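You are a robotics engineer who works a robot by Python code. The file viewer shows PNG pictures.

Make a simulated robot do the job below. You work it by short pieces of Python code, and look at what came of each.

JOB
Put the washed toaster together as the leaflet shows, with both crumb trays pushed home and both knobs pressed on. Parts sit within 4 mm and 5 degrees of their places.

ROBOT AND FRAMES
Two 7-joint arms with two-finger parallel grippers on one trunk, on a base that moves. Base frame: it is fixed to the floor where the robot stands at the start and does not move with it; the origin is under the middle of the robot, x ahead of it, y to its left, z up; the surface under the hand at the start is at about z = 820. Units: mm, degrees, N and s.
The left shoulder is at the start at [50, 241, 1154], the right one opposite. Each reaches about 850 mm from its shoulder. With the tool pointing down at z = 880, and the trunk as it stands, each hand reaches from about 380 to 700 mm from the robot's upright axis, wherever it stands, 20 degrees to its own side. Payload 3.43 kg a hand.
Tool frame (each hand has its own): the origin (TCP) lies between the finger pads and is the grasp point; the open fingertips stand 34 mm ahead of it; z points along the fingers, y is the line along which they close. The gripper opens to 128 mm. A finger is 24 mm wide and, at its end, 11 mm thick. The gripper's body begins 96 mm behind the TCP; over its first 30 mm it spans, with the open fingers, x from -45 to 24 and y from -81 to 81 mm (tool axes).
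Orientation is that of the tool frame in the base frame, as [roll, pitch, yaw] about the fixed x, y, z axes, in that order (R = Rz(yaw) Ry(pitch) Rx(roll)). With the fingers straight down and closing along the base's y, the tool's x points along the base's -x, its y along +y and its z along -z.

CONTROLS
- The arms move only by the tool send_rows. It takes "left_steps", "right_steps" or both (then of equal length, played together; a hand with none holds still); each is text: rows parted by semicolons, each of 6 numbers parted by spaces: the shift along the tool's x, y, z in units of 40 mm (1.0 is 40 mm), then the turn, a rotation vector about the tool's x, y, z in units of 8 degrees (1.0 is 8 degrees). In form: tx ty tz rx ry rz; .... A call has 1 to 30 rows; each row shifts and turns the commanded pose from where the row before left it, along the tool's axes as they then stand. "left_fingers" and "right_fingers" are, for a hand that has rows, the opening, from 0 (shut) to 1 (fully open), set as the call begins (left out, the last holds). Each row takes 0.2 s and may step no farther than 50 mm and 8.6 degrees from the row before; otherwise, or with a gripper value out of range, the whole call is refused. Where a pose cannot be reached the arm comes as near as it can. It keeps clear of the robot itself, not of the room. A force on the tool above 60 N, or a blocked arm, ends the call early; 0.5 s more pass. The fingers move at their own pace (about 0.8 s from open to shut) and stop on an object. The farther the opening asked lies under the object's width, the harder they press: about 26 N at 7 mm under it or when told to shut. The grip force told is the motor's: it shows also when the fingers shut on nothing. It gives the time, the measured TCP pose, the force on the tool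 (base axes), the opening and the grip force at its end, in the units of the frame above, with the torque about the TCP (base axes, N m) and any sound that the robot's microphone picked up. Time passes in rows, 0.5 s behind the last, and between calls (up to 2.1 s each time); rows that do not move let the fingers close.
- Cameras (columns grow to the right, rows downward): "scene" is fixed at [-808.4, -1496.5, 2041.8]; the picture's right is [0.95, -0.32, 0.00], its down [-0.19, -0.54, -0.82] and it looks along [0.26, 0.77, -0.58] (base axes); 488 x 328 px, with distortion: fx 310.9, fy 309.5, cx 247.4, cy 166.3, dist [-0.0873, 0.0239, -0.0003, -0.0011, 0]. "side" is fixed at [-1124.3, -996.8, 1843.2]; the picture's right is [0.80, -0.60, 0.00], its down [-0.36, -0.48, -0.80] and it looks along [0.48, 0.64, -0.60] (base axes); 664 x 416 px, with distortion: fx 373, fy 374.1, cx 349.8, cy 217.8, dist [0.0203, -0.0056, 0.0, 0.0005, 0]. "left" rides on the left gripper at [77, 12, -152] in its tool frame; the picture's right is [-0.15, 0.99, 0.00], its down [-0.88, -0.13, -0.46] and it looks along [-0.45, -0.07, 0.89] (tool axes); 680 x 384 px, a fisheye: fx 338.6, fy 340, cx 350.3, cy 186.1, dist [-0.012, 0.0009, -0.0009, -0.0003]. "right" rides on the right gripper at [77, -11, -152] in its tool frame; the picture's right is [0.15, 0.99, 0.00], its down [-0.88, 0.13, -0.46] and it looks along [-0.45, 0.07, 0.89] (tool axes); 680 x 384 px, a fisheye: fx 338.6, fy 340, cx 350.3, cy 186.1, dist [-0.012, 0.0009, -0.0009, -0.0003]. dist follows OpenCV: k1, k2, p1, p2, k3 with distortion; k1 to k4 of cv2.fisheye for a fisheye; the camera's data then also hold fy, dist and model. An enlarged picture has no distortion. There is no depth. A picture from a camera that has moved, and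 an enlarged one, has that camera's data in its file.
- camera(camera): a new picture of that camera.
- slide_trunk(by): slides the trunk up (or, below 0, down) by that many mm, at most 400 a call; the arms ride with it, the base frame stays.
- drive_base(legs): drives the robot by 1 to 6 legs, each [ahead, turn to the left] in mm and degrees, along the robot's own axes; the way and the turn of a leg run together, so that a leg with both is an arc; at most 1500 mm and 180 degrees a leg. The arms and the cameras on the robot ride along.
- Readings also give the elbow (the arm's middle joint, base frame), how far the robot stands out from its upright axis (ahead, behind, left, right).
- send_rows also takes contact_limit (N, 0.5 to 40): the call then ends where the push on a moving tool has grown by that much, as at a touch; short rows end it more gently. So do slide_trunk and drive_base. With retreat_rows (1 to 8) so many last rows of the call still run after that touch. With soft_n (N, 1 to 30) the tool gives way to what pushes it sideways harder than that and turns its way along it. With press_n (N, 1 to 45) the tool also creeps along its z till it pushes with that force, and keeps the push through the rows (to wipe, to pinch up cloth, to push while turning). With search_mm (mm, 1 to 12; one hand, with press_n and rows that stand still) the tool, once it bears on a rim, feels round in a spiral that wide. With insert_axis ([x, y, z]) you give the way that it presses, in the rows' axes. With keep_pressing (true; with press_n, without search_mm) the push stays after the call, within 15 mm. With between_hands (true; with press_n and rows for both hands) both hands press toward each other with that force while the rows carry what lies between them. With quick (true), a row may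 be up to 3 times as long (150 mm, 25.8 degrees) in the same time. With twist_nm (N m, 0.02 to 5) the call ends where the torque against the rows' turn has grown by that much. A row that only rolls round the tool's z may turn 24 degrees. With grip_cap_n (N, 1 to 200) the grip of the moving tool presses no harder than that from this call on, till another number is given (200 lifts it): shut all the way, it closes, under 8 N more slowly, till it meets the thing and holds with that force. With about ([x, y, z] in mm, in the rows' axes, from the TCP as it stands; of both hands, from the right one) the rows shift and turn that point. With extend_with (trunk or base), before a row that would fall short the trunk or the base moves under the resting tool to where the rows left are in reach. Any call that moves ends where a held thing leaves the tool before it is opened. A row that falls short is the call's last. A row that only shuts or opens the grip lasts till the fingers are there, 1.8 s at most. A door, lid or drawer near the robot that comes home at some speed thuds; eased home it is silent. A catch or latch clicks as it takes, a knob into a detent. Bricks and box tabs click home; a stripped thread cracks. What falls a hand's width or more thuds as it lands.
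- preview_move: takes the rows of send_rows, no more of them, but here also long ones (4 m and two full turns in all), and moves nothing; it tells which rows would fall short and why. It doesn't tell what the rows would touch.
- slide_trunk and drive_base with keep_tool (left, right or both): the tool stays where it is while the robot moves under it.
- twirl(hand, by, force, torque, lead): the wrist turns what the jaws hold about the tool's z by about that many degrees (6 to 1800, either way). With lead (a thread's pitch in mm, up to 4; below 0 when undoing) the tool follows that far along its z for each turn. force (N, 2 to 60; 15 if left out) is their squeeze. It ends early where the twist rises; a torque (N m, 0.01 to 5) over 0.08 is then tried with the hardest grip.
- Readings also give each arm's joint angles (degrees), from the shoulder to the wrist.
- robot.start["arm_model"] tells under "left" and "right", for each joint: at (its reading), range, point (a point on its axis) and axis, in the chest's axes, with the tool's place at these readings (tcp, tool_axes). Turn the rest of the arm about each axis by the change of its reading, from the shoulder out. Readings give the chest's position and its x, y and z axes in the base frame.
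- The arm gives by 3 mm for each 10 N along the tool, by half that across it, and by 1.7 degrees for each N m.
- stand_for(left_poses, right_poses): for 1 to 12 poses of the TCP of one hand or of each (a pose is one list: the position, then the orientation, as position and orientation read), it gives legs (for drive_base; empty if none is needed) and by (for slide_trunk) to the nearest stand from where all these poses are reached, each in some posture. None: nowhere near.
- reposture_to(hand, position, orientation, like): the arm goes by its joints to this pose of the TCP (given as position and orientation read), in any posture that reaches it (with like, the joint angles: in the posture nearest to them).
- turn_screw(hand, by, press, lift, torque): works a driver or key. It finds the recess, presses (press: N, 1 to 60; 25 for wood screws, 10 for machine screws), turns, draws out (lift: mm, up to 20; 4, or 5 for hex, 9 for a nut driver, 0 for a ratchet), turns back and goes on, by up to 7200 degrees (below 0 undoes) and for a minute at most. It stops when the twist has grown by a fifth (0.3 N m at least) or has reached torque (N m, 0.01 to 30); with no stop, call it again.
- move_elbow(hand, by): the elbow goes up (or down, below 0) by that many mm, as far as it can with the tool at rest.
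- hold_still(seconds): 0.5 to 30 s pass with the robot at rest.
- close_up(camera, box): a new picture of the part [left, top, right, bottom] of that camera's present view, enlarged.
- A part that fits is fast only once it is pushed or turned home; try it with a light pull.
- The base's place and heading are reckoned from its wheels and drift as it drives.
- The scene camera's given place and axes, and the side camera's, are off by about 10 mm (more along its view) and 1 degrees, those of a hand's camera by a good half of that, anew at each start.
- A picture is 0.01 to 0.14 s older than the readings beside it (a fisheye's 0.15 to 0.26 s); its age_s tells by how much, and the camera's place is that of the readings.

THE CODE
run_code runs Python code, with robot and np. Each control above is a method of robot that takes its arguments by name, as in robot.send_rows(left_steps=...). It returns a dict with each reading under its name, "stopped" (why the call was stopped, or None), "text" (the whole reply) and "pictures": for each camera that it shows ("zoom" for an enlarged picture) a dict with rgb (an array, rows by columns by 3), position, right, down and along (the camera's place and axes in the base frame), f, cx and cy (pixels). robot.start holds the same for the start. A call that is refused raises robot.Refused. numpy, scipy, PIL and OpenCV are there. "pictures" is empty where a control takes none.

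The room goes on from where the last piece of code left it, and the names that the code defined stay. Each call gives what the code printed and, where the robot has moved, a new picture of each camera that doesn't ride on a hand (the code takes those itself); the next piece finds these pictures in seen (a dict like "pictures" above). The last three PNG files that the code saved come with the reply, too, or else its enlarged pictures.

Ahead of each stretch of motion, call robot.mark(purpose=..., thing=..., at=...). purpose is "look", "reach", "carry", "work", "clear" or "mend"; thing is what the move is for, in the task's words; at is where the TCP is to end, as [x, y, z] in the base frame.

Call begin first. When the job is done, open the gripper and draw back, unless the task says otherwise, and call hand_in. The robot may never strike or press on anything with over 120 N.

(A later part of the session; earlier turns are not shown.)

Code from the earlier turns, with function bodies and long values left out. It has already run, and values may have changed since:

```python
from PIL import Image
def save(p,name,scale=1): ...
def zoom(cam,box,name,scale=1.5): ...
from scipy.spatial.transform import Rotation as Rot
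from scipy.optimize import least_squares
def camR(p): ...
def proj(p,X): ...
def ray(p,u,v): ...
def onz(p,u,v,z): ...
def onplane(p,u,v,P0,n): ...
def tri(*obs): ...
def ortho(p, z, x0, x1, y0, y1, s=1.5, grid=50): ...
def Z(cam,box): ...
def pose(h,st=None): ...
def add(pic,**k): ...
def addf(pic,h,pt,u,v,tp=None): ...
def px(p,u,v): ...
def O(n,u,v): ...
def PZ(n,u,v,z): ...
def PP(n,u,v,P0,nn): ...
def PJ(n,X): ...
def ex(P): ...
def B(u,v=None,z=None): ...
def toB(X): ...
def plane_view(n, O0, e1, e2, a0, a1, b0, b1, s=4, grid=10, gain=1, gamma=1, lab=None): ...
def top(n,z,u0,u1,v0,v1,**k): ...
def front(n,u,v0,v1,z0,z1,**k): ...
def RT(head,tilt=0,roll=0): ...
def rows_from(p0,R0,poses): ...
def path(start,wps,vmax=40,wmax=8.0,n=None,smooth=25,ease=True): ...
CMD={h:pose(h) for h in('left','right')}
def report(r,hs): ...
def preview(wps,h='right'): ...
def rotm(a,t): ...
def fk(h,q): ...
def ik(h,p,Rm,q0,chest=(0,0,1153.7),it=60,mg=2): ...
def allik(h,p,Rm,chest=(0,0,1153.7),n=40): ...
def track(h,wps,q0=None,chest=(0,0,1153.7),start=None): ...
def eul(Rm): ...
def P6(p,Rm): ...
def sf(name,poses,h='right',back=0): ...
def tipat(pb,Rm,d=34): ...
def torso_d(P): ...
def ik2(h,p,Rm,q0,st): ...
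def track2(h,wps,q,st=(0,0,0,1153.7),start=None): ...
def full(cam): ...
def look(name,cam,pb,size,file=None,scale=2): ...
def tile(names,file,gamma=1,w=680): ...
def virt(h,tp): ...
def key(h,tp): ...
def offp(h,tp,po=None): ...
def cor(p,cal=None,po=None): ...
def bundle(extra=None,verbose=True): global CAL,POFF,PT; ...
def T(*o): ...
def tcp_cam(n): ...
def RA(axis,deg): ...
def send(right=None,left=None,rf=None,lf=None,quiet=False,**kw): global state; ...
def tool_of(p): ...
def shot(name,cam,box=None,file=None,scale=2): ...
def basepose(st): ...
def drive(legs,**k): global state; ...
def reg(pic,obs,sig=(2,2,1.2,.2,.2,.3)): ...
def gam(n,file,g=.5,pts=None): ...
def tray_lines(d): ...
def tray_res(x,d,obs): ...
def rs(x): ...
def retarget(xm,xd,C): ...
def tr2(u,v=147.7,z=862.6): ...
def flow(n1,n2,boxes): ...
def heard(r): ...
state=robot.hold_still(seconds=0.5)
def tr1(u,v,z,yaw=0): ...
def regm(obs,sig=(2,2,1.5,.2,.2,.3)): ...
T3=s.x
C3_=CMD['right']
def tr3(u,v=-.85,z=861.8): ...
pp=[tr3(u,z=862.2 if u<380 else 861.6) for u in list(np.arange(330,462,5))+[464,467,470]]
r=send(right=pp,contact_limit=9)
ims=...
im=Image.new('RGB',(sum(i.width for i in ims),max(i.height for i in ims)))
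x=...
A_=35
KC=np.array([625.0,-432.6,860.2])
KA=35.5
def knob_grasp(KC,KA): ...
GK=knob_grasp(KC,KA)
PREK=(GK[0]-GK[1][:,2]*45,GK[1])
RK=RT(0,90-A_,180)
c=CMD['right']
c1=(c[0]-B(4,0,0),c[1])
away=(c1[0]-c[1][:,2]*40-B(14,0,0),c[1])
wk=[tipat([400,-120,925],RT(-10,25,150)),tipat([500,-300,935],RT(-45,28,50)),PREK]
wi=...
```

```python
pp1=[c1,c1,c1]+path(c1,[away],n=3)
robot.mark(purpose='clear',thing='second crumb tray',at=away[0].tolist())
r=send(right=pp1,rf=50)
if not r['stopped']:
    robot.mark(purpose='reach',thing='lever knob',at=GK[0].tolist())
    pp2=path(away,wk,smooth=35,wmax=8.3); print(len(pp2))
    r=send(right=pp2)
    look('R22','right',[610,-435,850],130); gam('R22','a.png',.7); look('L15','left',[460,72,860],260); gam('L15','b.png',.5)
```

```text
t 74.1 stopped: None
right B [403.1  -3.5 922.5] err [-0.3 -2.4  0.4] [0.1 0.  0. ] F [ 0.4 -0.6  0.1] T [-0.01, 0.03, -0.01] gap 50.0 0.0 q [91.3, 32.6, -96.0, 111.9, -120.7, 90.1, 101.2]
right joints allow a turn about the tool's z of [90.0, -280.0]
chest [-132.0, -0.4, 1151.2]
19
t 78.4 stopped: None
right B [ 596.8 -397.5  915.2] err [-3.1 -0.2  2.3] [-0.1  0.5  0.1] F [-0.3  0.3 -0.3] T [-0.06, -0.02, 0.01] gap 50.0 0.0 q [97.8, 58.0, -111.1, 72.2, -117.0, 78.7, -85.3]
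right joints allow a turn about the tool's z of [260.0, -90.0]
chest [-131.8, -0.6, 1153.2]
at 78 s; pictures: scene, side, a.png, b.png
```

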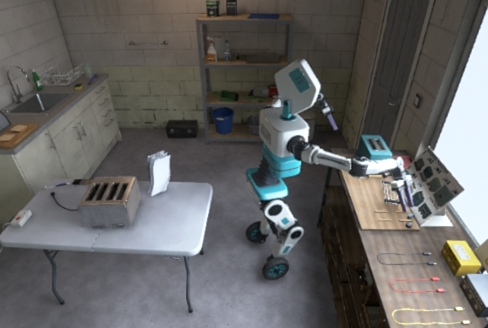

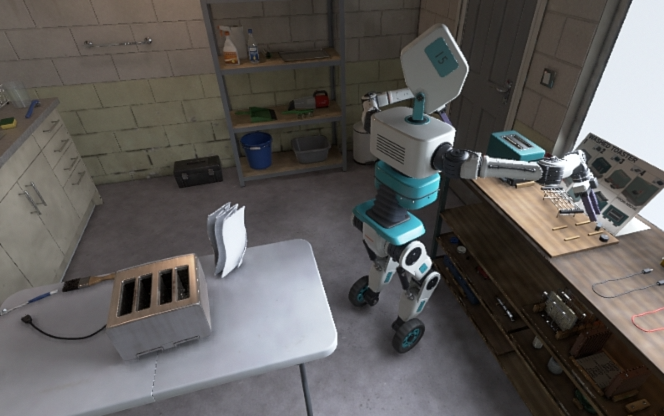

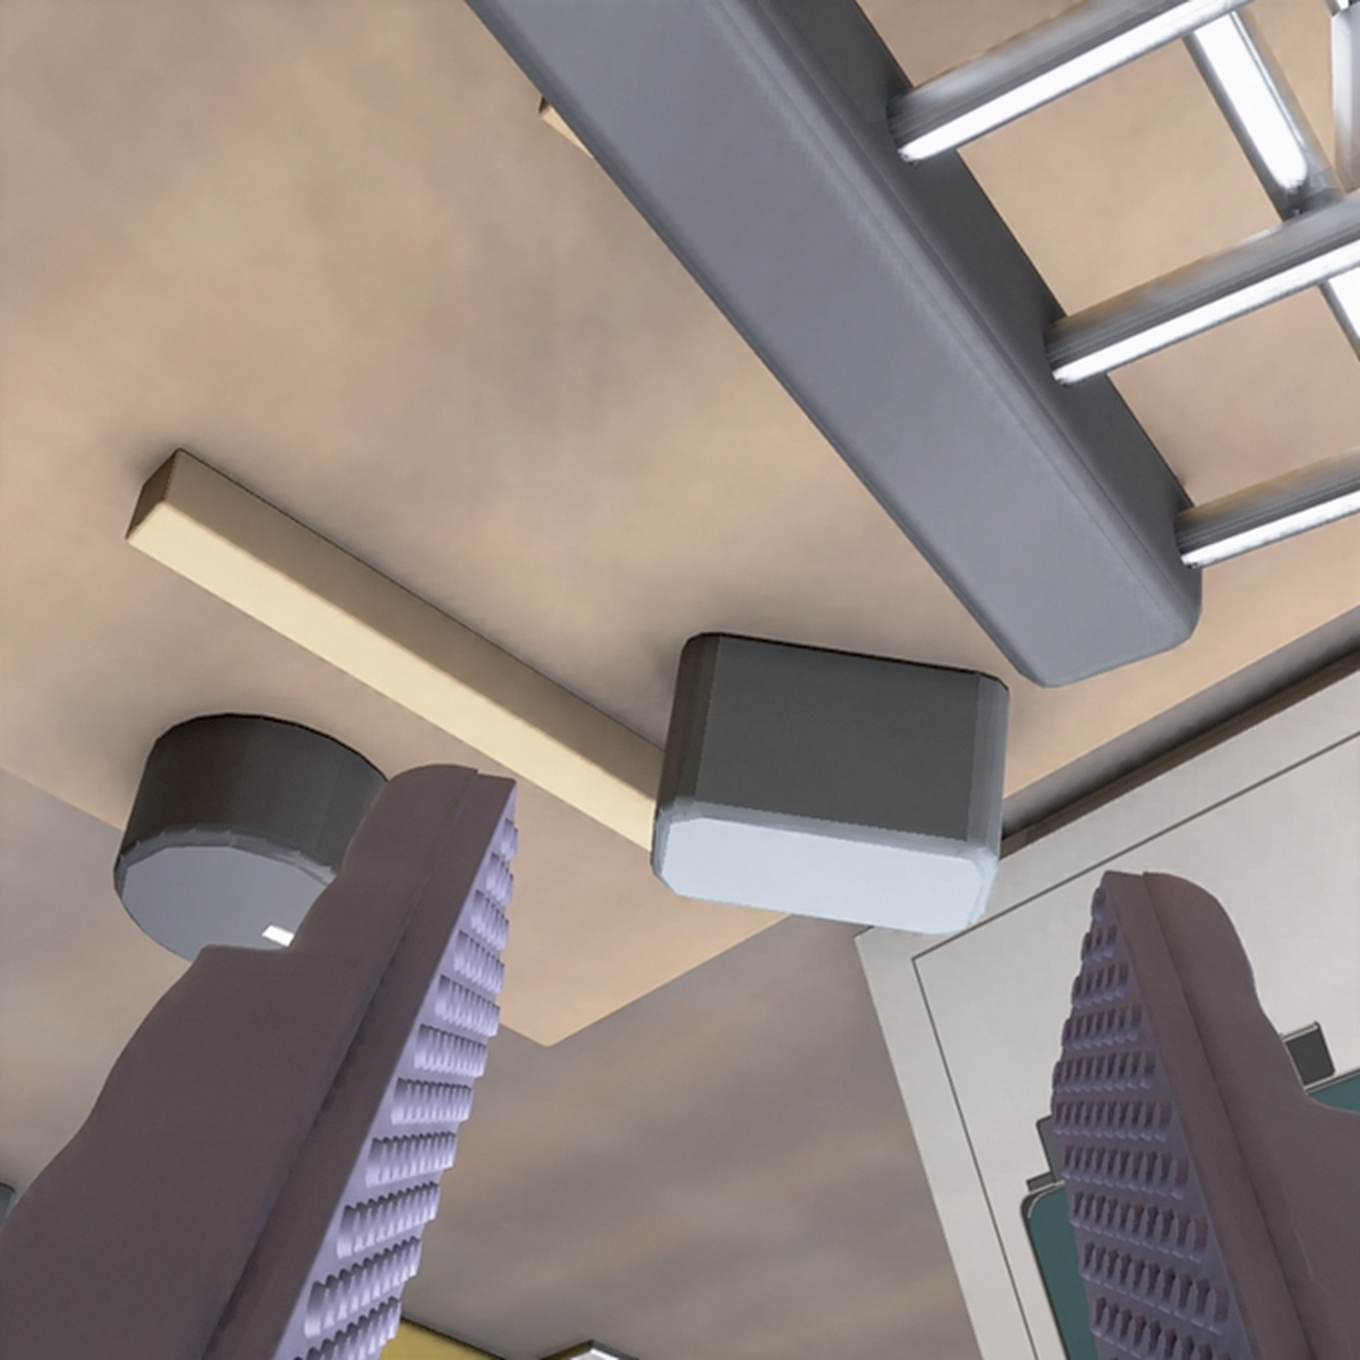

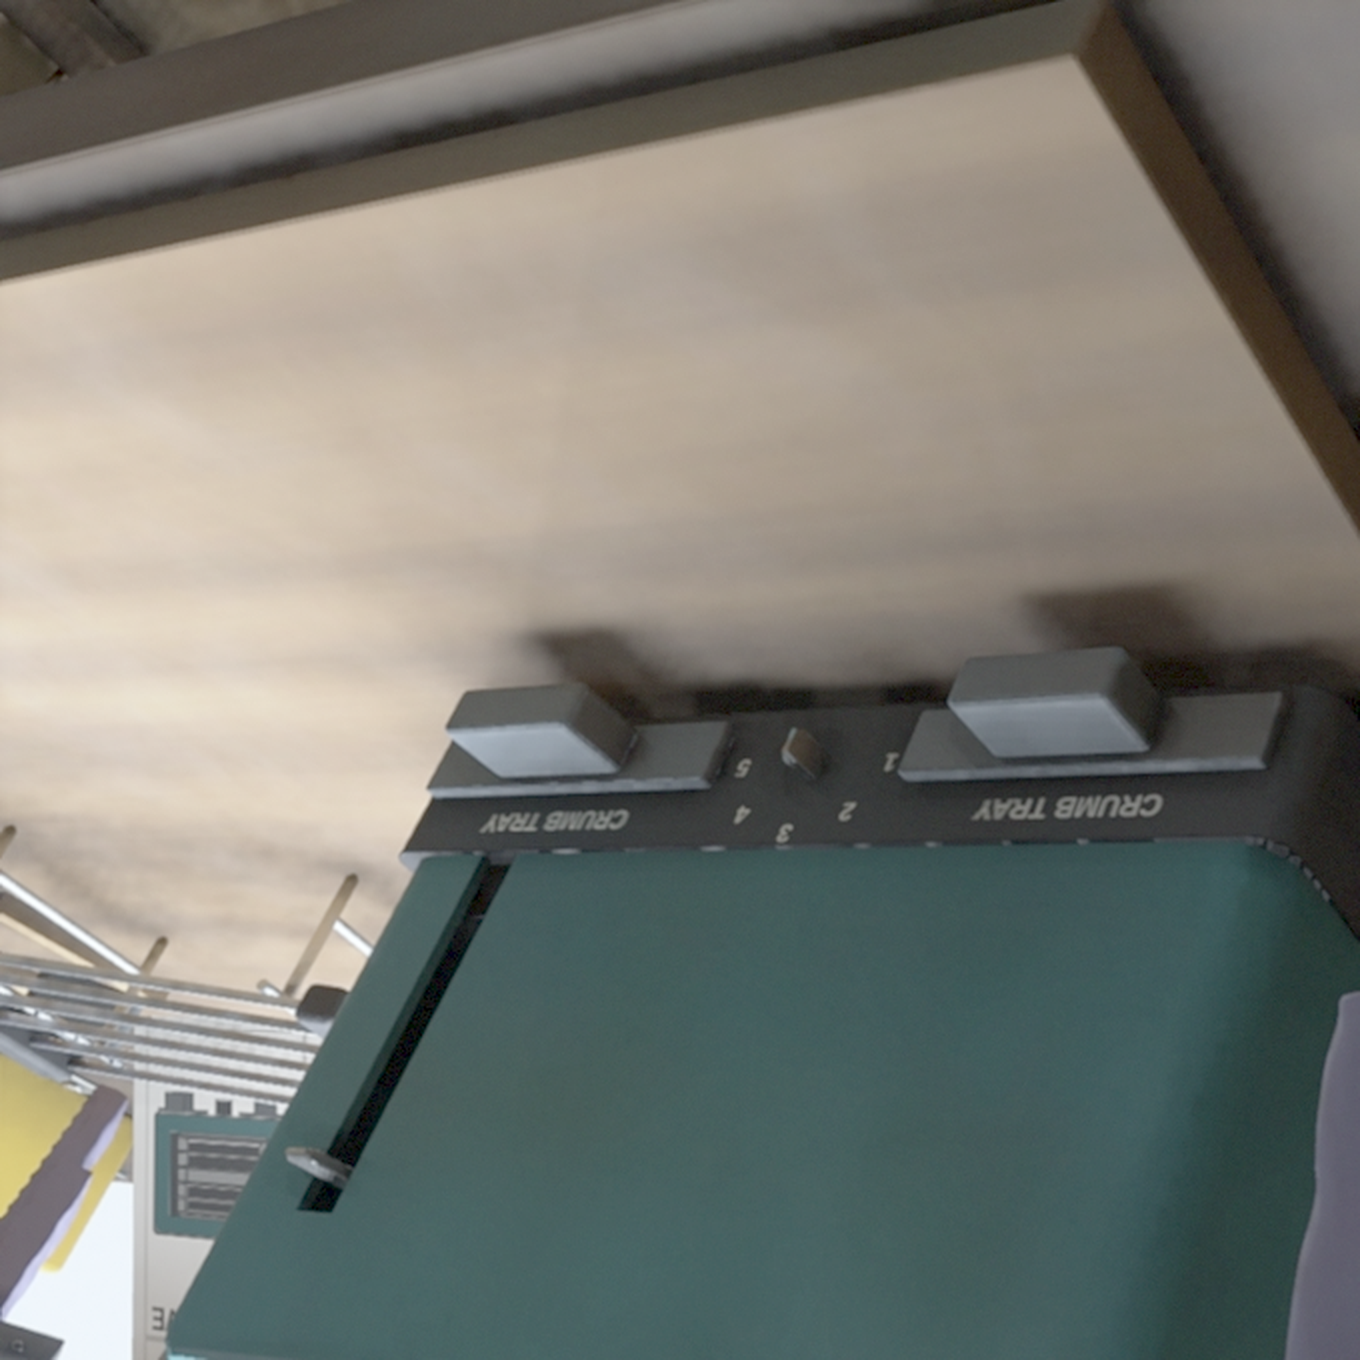

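```python
tp=regm([('R22','Cnl',163,500),('R22','Cnr',125,539),('R22','bFR',549,1047),('R22','dI',264,931),('R22',[(649.3,0,836),(0,1,0)],1360,605),('R22',[(600,toB(PT['Cnl'])[1],836),(1,0,0)],660,745)],sig=(3,3,2,.2,.2,.3)); print(toB(CMD['right'][0]),np.round(toB(np.degrees(Rot.from_matrix(tp[1]@CMD['right'][1].T).as_rotvec())),2).tolist())
def line_res(pic,u,v,P,e):
    p,a,b=O(pic,u,v); c=toB(p['position']); rd=toB(ray(p,a,b)); nn=np.cross(rd,e); return (np.array(P)-c)@nn/np.linalg.norm(nn)
def kres(x):
    cu,cv,ya,t,lf,h=x; l=np.array([np.cos(np.radians(ya)),np.sin(np.radians(ya)),0]); s=np.array([-l[1],l[0],0]); z=np.array([0,0,1.]); c=np.array([cu,cv,836.])
    o=[('R22',720,633,c+t*s,l),('R22',978,672,c+t*s,l),('R22',721,636,c+t*s-lf*l,z),('R22',693,797,c+t*s-lf*l,z),('R22',980,674,c+t*s+lf*l,z),('R22',966,838,c+t*s+lf*l,z),
       ('R22',693,797,c+t*s+h*z,l),('R22',966,838,c+t*s+h*z,l),('R10',385,220,c-t*s,l),('R10',503,500,c-t*s,l),('R10',310,272,c-t*s+h*z,l),('R10',446,575,c-t*s+h*z,l),('R10',310,272,c-t*s+lf*l,z),('R10',446,575,c-t*s-lf*l,z)]
    return [line_res(*a) for a in o]
s=least_squares(kres,[625,-432.6,35.5,8,13,23]); print(np.round(s.x,2).tolist(),np.round(s.fun,2).tolist()); KF=s.x
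print('rack handle end',T(('R22',1035,688),('R11',1243,790)))
```

```text
reg off [-0.1 -0.9 -1.9] [0.09, -0.07, -0.35] rms 0.51 tcp [ 597.8 -397.9  912.9]
[ 599.8 -397.3  912.9] [-0.07, 0.51, -0.23]
[624.69, -432.27, 34.75, 8.05, 13.96, 22.15] [-0.41, 0.12, 0.2, 0.04, 0.18, 0.24, -0.1, 0.32, -0.15, -0.16, 0.25, 0.22, 0.42, 0.27]
rack handle end (array([ 592.7, -369.5,  889.8]), [0.1, 0.1])
at 78 s; pictures: none, as the robot has not moved
```

```python
CMD['right']=tp
KC=np.array([624.7,-432.3,860.0]); KA=35.0; GK=knob_grasp(KC,KA)
r=send(right=path(CMD['right'],[GK],n=5),rf=46)
shot('R23a','right',[280,95,430,225],'a.png')
if not r['stopped'] and np.linalg.norm(r['right_contact_force'])<4:
    r=send(right=[CMD['right']],rf=0)
shot('R23','right',[280,95,430,225],'b.png'); look('S10','side',[620,-435,860],120,'c.png')
```

```text
t 80.4 stopped: None
right B [ 614.9 -418.8  878.6] err [ 0.2 -0.9  2.7] [-0.1 -0.5 -0.2] F [-0.7 -0.2 -0.6] T [-0.0, 0.01, -0.02] gap 46.0 0.2 q [93.6, 55.7, -113.7, 64.4, -116.1, 70.7, -85.8]
right joints allow a turn about the tool's z of [260.0, -90.0]
chest [-131.9, -0.7, 1153.5]
t 81.6 stopped: None
right B [ 614.8 -419.   878.5] err [ 0.1 -1.   2.6] [-0.1 -0.6 -0.1] F [0.6 0.4 0.2] T [-0.01, -0.0, 0.02] gap 34.8 26.2 q [93.6, 55.7, -113.7, 64.3, -116.0, 70.7, -85.8]
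left_mean force [-0.05, -0.16, -0.02]
right_mean force [-0.1, -0.24, 0.17]
right joints allow a turn about the tool's z of [260.0, -90.0]
chest [-131.8, -0.7, 1153.5]
at 82 s; pictures: scene, side, a.png, b.png, c.png
```

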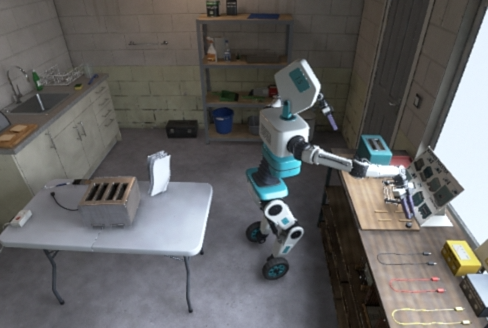

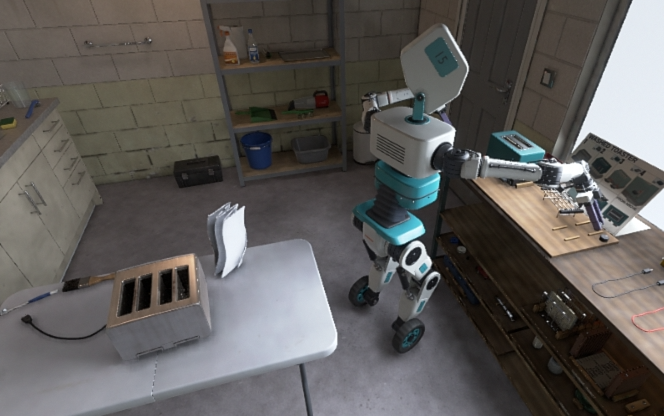

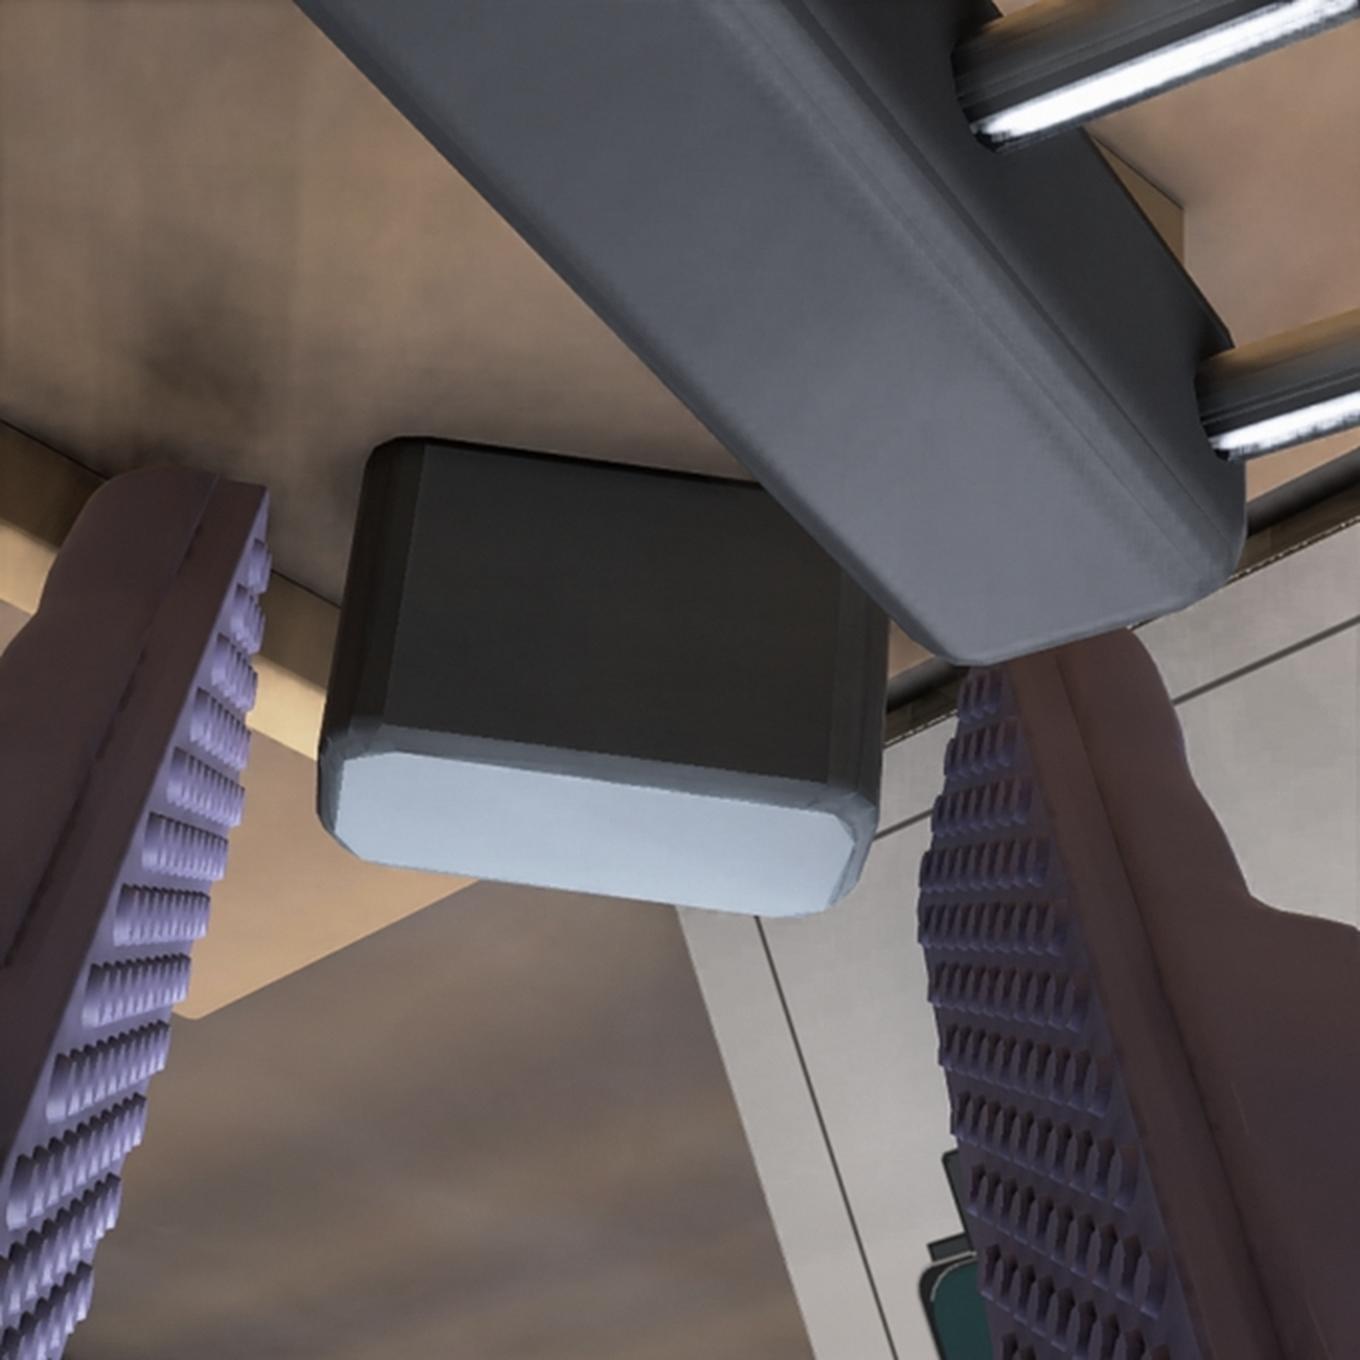

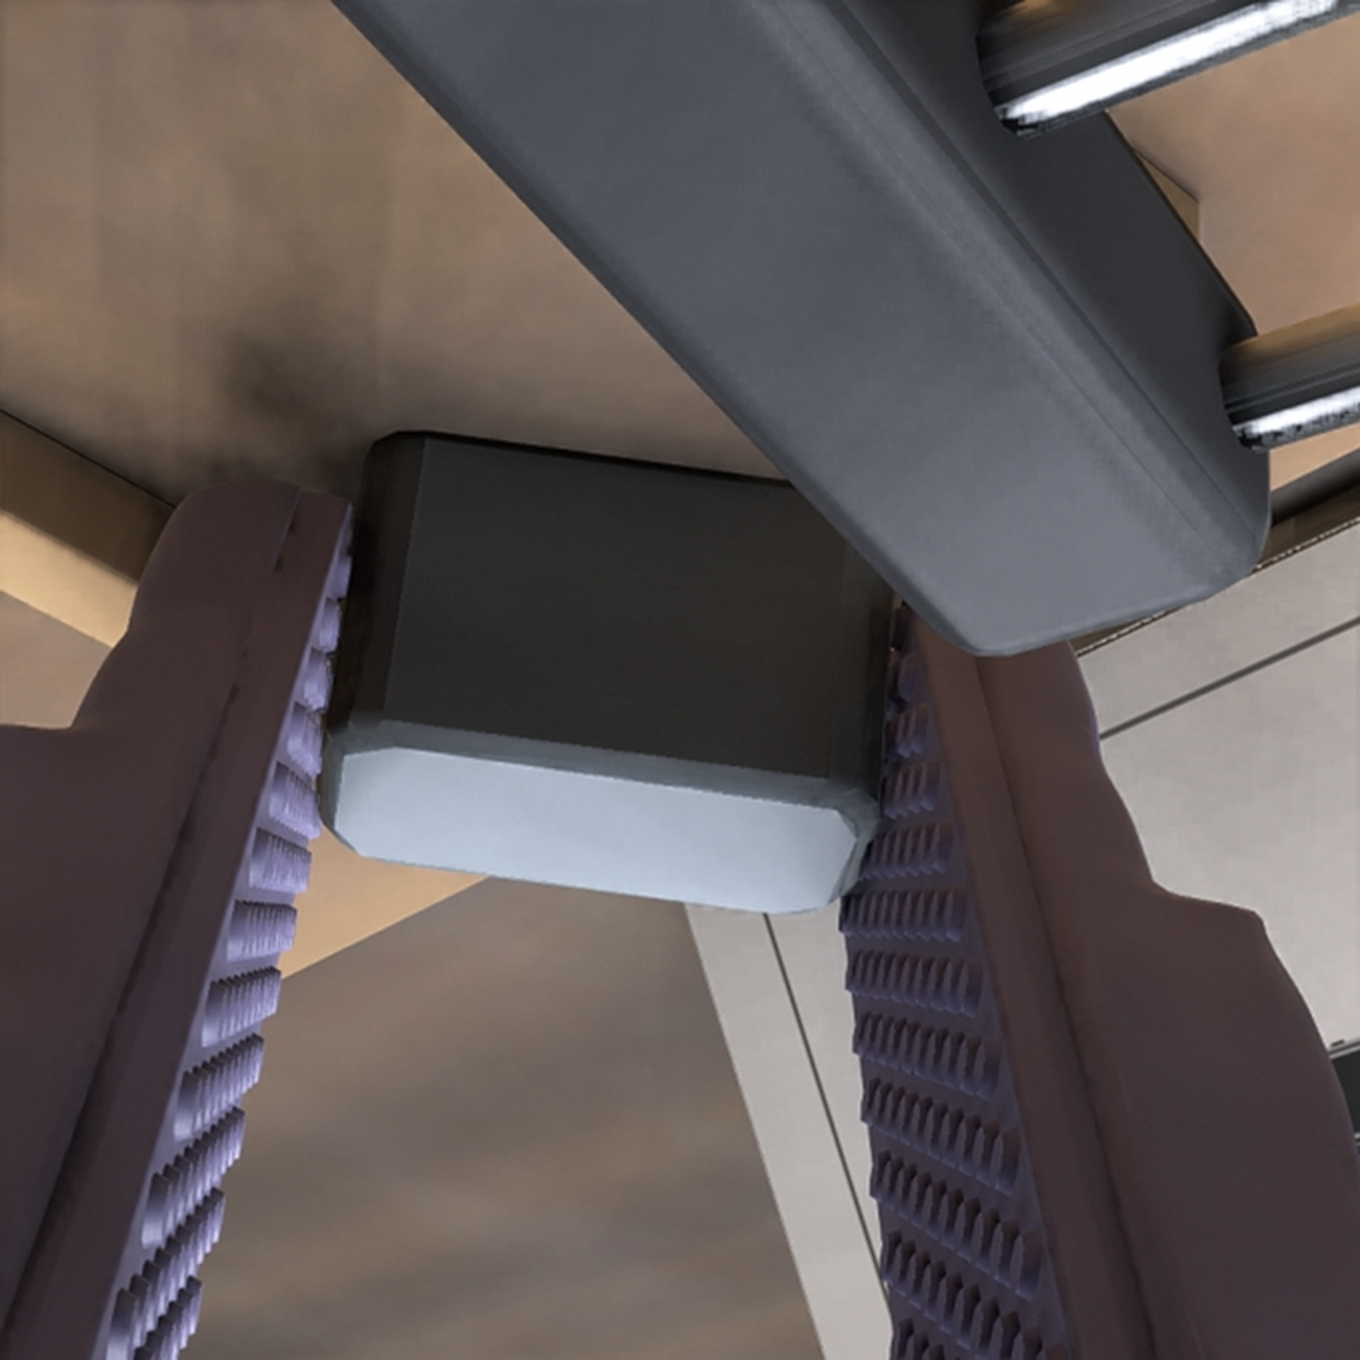

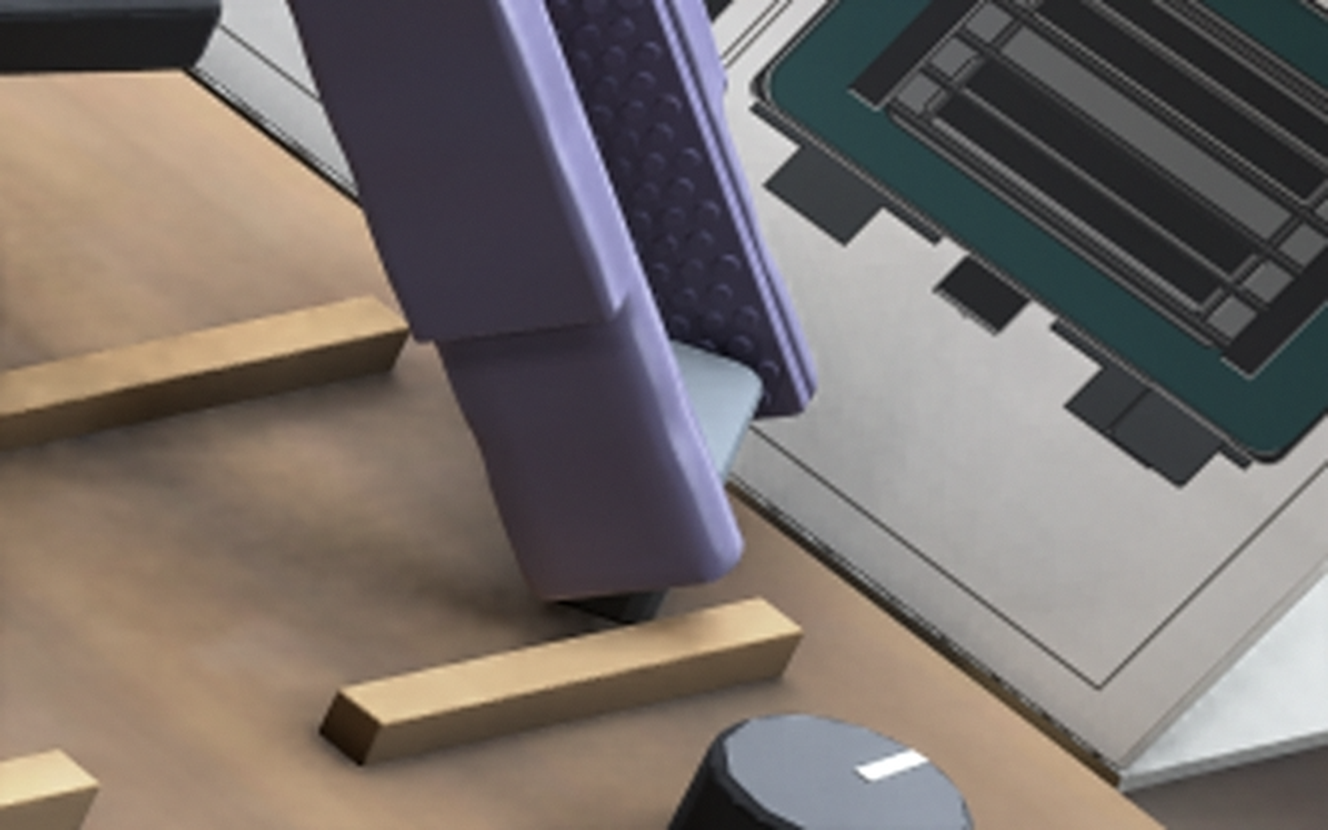

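```python
wi=[(GK[0]+B(-5,5,75),GK[1]),tipat([480,-280,960],RT(-30,30,70)),tipat([405,-110,968],RT(0,45,160)),tipat([412,-16.5,965.7],RK),tipat([439.5,-16.5,965.7],RK)]
pp=path(CMD['right'],wi,smooth=22,wmax=8.3); print(len(pp))
rr=preview(pp)
if 'every row' in rr['text']:
    robot.mark(purpose='carry',thing='lever knob',at=tipat([457,-16.5,965.7],RK)[0].tolist())
    r=send(right=pp)
    shot('R24','right',[280,75,430,215]); gam('R24','a.png',.55); look('L16','left',[452,-16,968],90); gam('L16','b.png',.5); shot('Rf5','right'); gam('Rf5','c.png',.6)
```

```text
21
every row is in reach
t 86.2 stopped: None
right B [410.6 -17.5 985.5] err [-1.  -1.   0.3] [ 0.1 -0.5  0.1] F [-0.5 -0.1 -0.2] T [-0.01, -0.03, 0.04] gap 34.8 25.7 q [100.2, 30.5, -107.3, 124.8, -139.9, 99.6, 115.8]
right joints allow a turn about the tool's z of [80.0, -310.0]
chest [-131.9, -0.9, 1153.4]
at 86 s; pictures: scene, side, a.png, b.png, c.png
```

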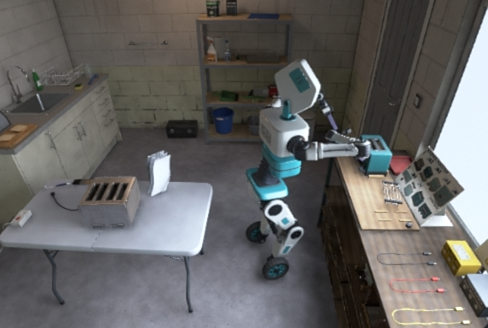

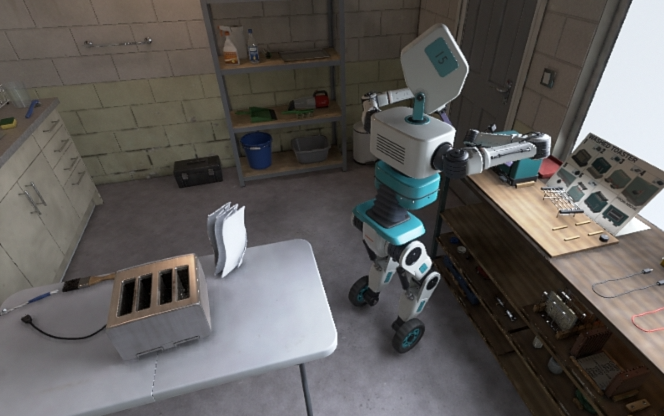

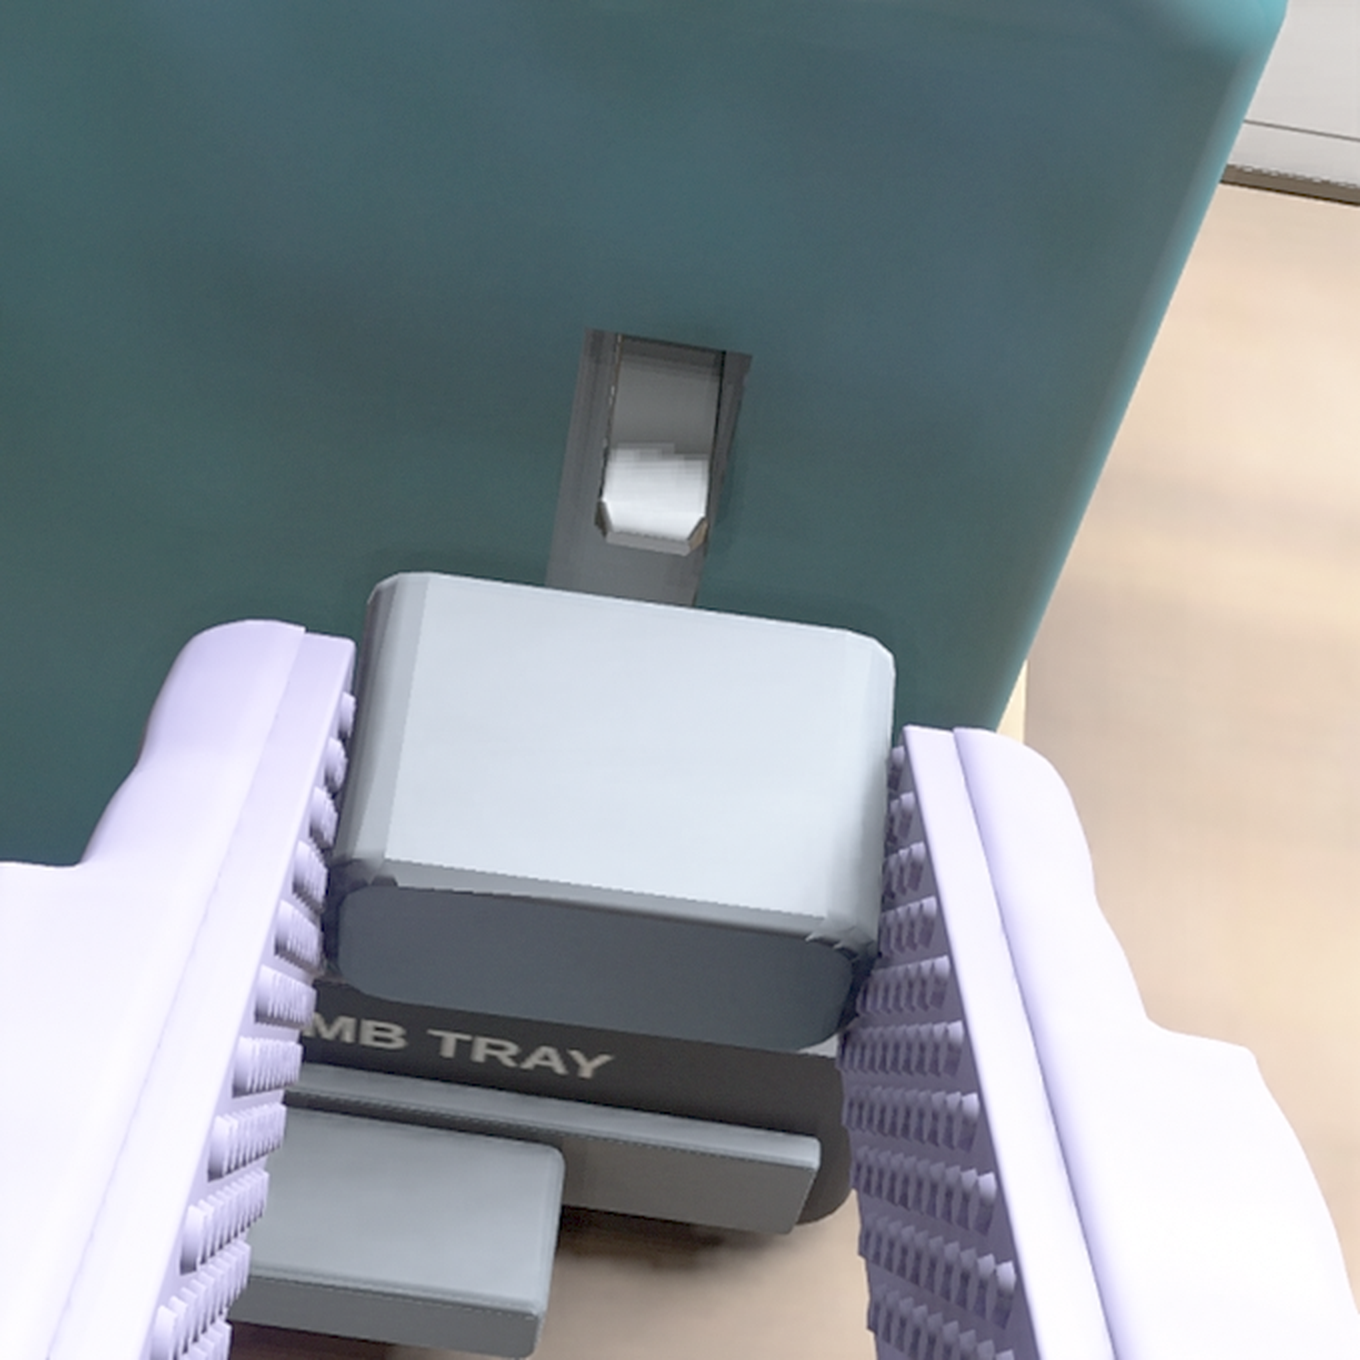

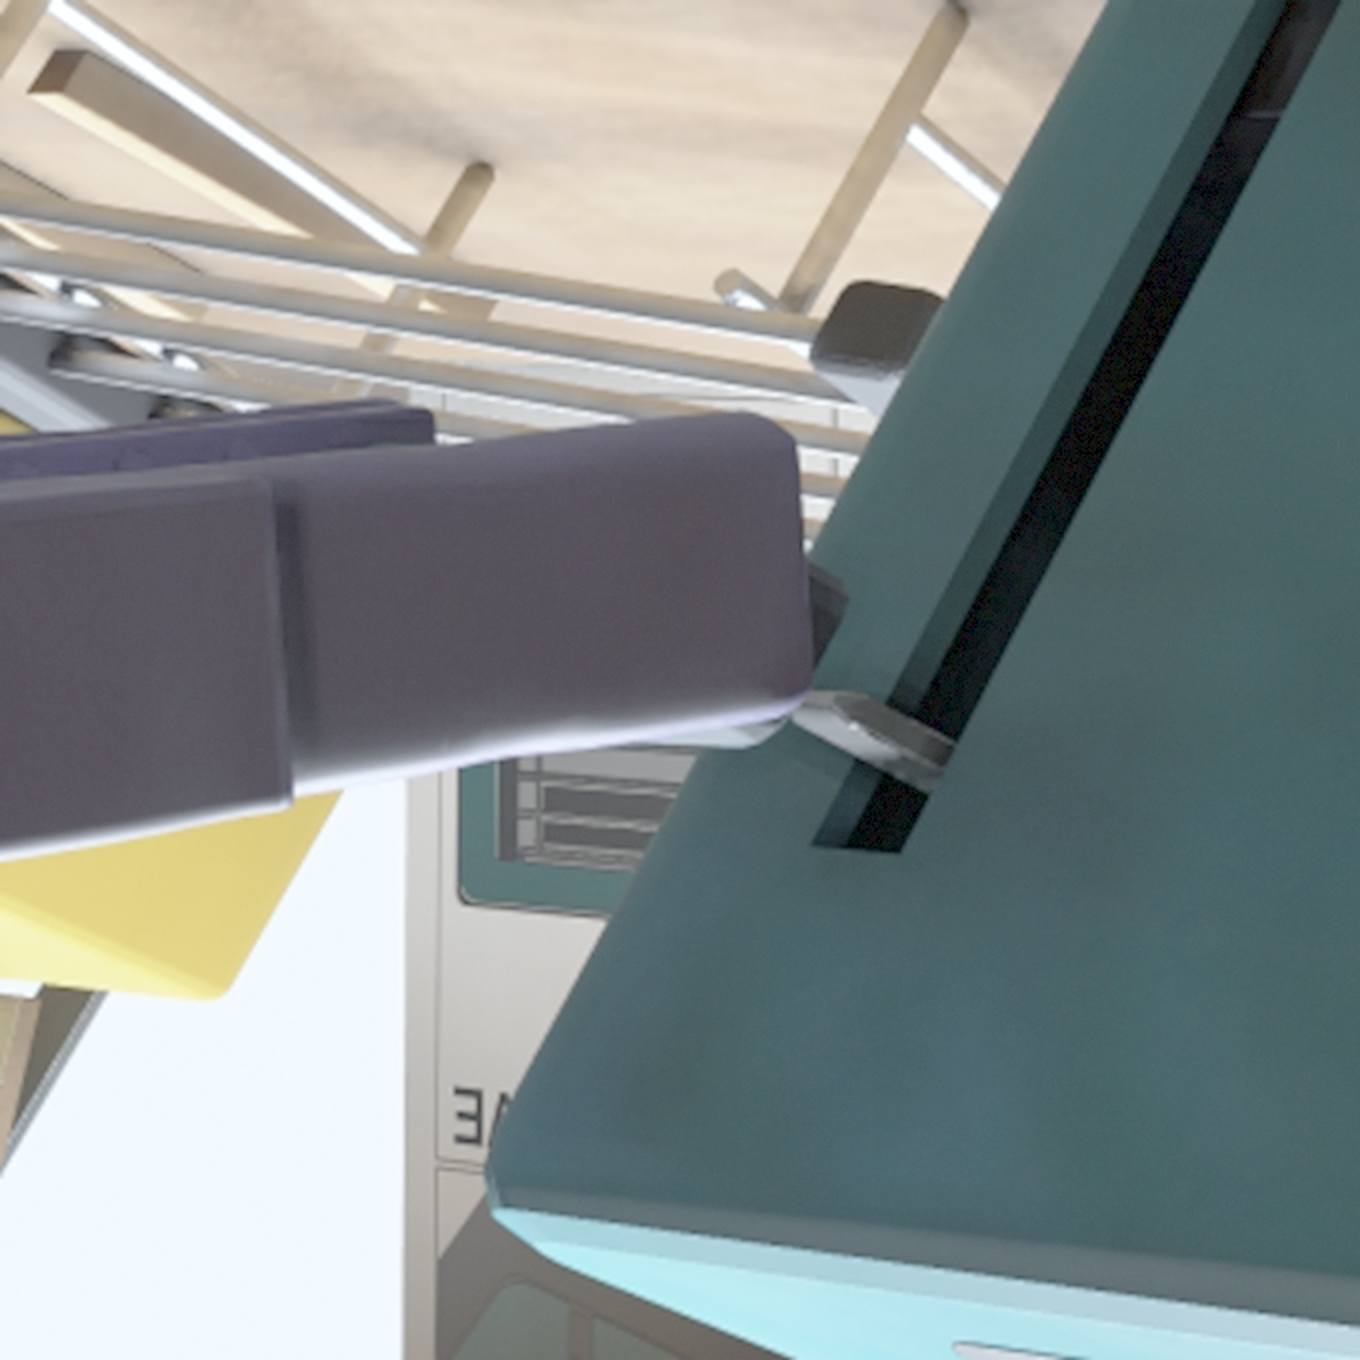

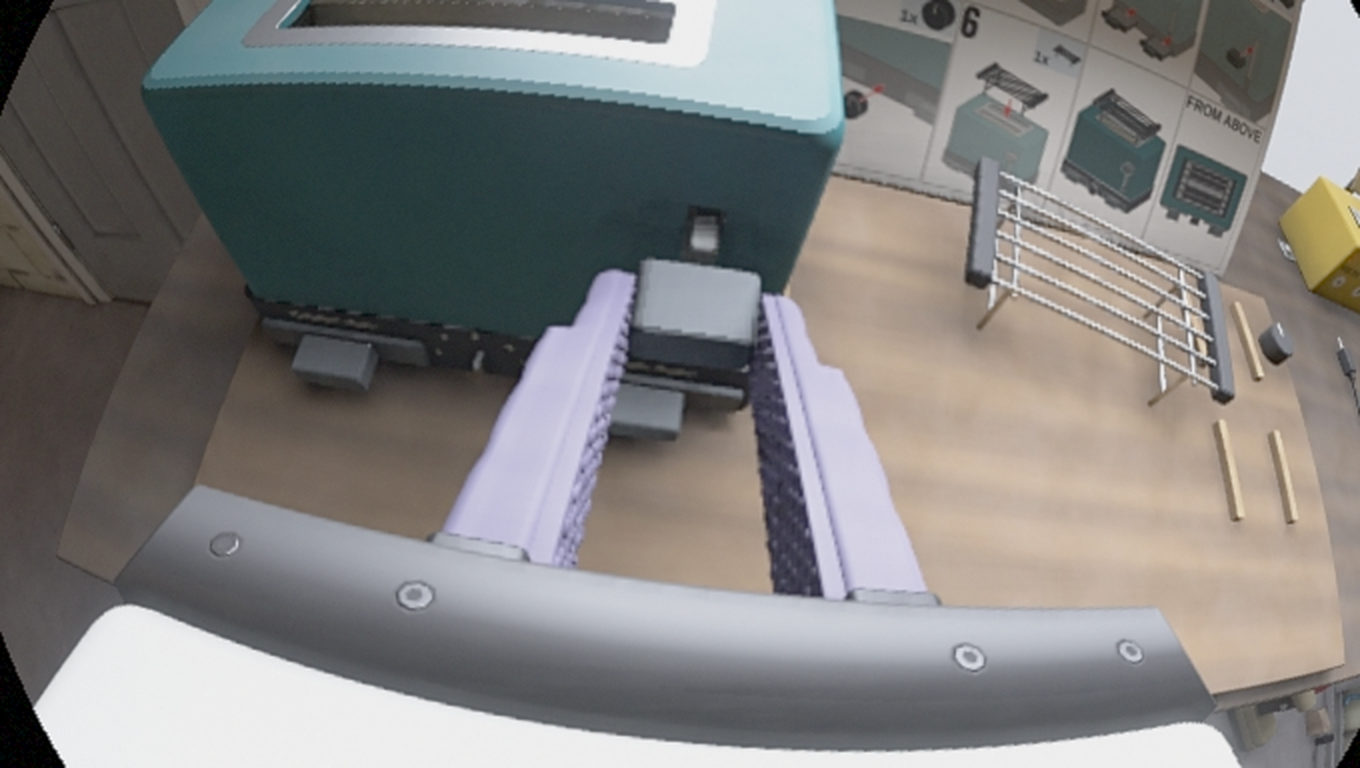

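```python
BT=(458.7,-16.5,967.7); SL_=(469.4,-10.4,976.7); SR_=(469.4,-21.9,976.7)
tp=regm([('R24',BT,649,544),('R24',SL_,586,329),('R24',SR_,752,354),('R24',(464.1,-46.9,866.9),820,1157)],sig=(2,2,1.5,.15,.15,.2)); print(toB(CMD['right'][0]))
regm([('L16',BT,802,703),('L16',SL_,902,852),('L16',SR_,812,845)],sig=(1.5,1.5,1,.15,.15,.2))
print('check',T(('R24',649,544),('L16',802,703)),T(('R24',586,329),('L16',902,852)))
# knob frame: origin rear centre, x along +u, y left, z up
def k_outline(x,hl=17.4,ht=8.05,r=3.6):
    Rm=Rot.from_euler('xyz',x[3:],degrees=True).as_matrix(); a=np.radians(np.arange(0,91,22.5)); P=[]
    for sy,sz,aa in[(1,1,a),(-1,1,a[::-1]),(-1,-1,a),(1,-1,a[::-1])]: P+=[(0,sy*(hl-r+r*np.cos(t)),sz*(ht-r+r*np.sin(t))) for t in aa]
    P=np.array(P+P[:1]); return [x[:3]+(P+[d,0,0])@Rm.T for d in(0,-22.3)]
def kr(x):
    Rm=Rot.from_euler('xyz',x[3:6],degrees=True).as_matrix(); lf=x[6]; dd=x[7]
    o=[('R24',432,573,(0,0,8.05),(0,1,0)),('R24',845,630,(0,0,8.05),(0,1,0)),('R24',388,858,(-dd,0,8.05),(0,1,0)),('R24',826,916,(-dd,0,8.05),(0,1,0)),
       ('R24',432,575,(0,lf,8.05),(1,0,0)),('R24',388,858,(0,lf,8.05),(1,0,0)),('R24',845,632,(0,-lf,8.05),(1,0,0)),('R24',826,916,(0,-lf,8.05),(1,0,0)),
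       ('L16',845,606,(0,17.4,0),(0,0,1)),('L16',815,670,(0,17.4,0),(0,0,1)),('L16',745,746,(0,0,8.05),(0,1,0)),('L16',812,560,(0,16.8,-6.4),(1,0,0)),('L16',847,596,(0,16.8,-6.4),(1,0,0))]
    return np.r_[[line_res(p,u,v,x[:3]+Rm@P,Rm@e) for p,u,v,P,e in o],x[3:6]*.3,(lf-13.96)*1.5,(dd-22.15)*.7]
s=least_squares(kr,[451.5,-16.5,967.7,0,0,0,13.96,22.15]); print(np.round(s.x,2).tolist(),np.round(s.fun,2).tolist()); KM=s.x[:6]
gam('R24','a.png',.55,k_outline(KM)+[BT]); gam('L16','b.png',.5,k_outline(KM)+[BT])
```

```text
reg off [-5.7  1.9 -1.5] [0.04, 0.13, -0.06] rms 0.63 tcp [406.  -16.5 984.7]
[411.6 -16.5 985.2]
reg off [-0.8 -0.4 -0.3] [0.05, 0.02, -0.11] rms 0.28 tcp [ 317.4  339.5 1007.9]
check (array([458.7, -16.8, 967.7]), [0.1, 0.1]) (array([469.4, -10.1, 976.7]), [0.0, 0.0])
[446.43, -16.19, 968.72, -0.11, -1.01, 0.49, 13.95, 22.44] [0.21, -0.04, 0.2, -0.03, -0.04, -0.04, 0.01, -0.06, -0.07, 0.3, -0.22, 0.55, -0.53, -0.03, -0.3, 0.15, -0.01, 0.21]
at 86 s; pictures: a.png, b.png
```

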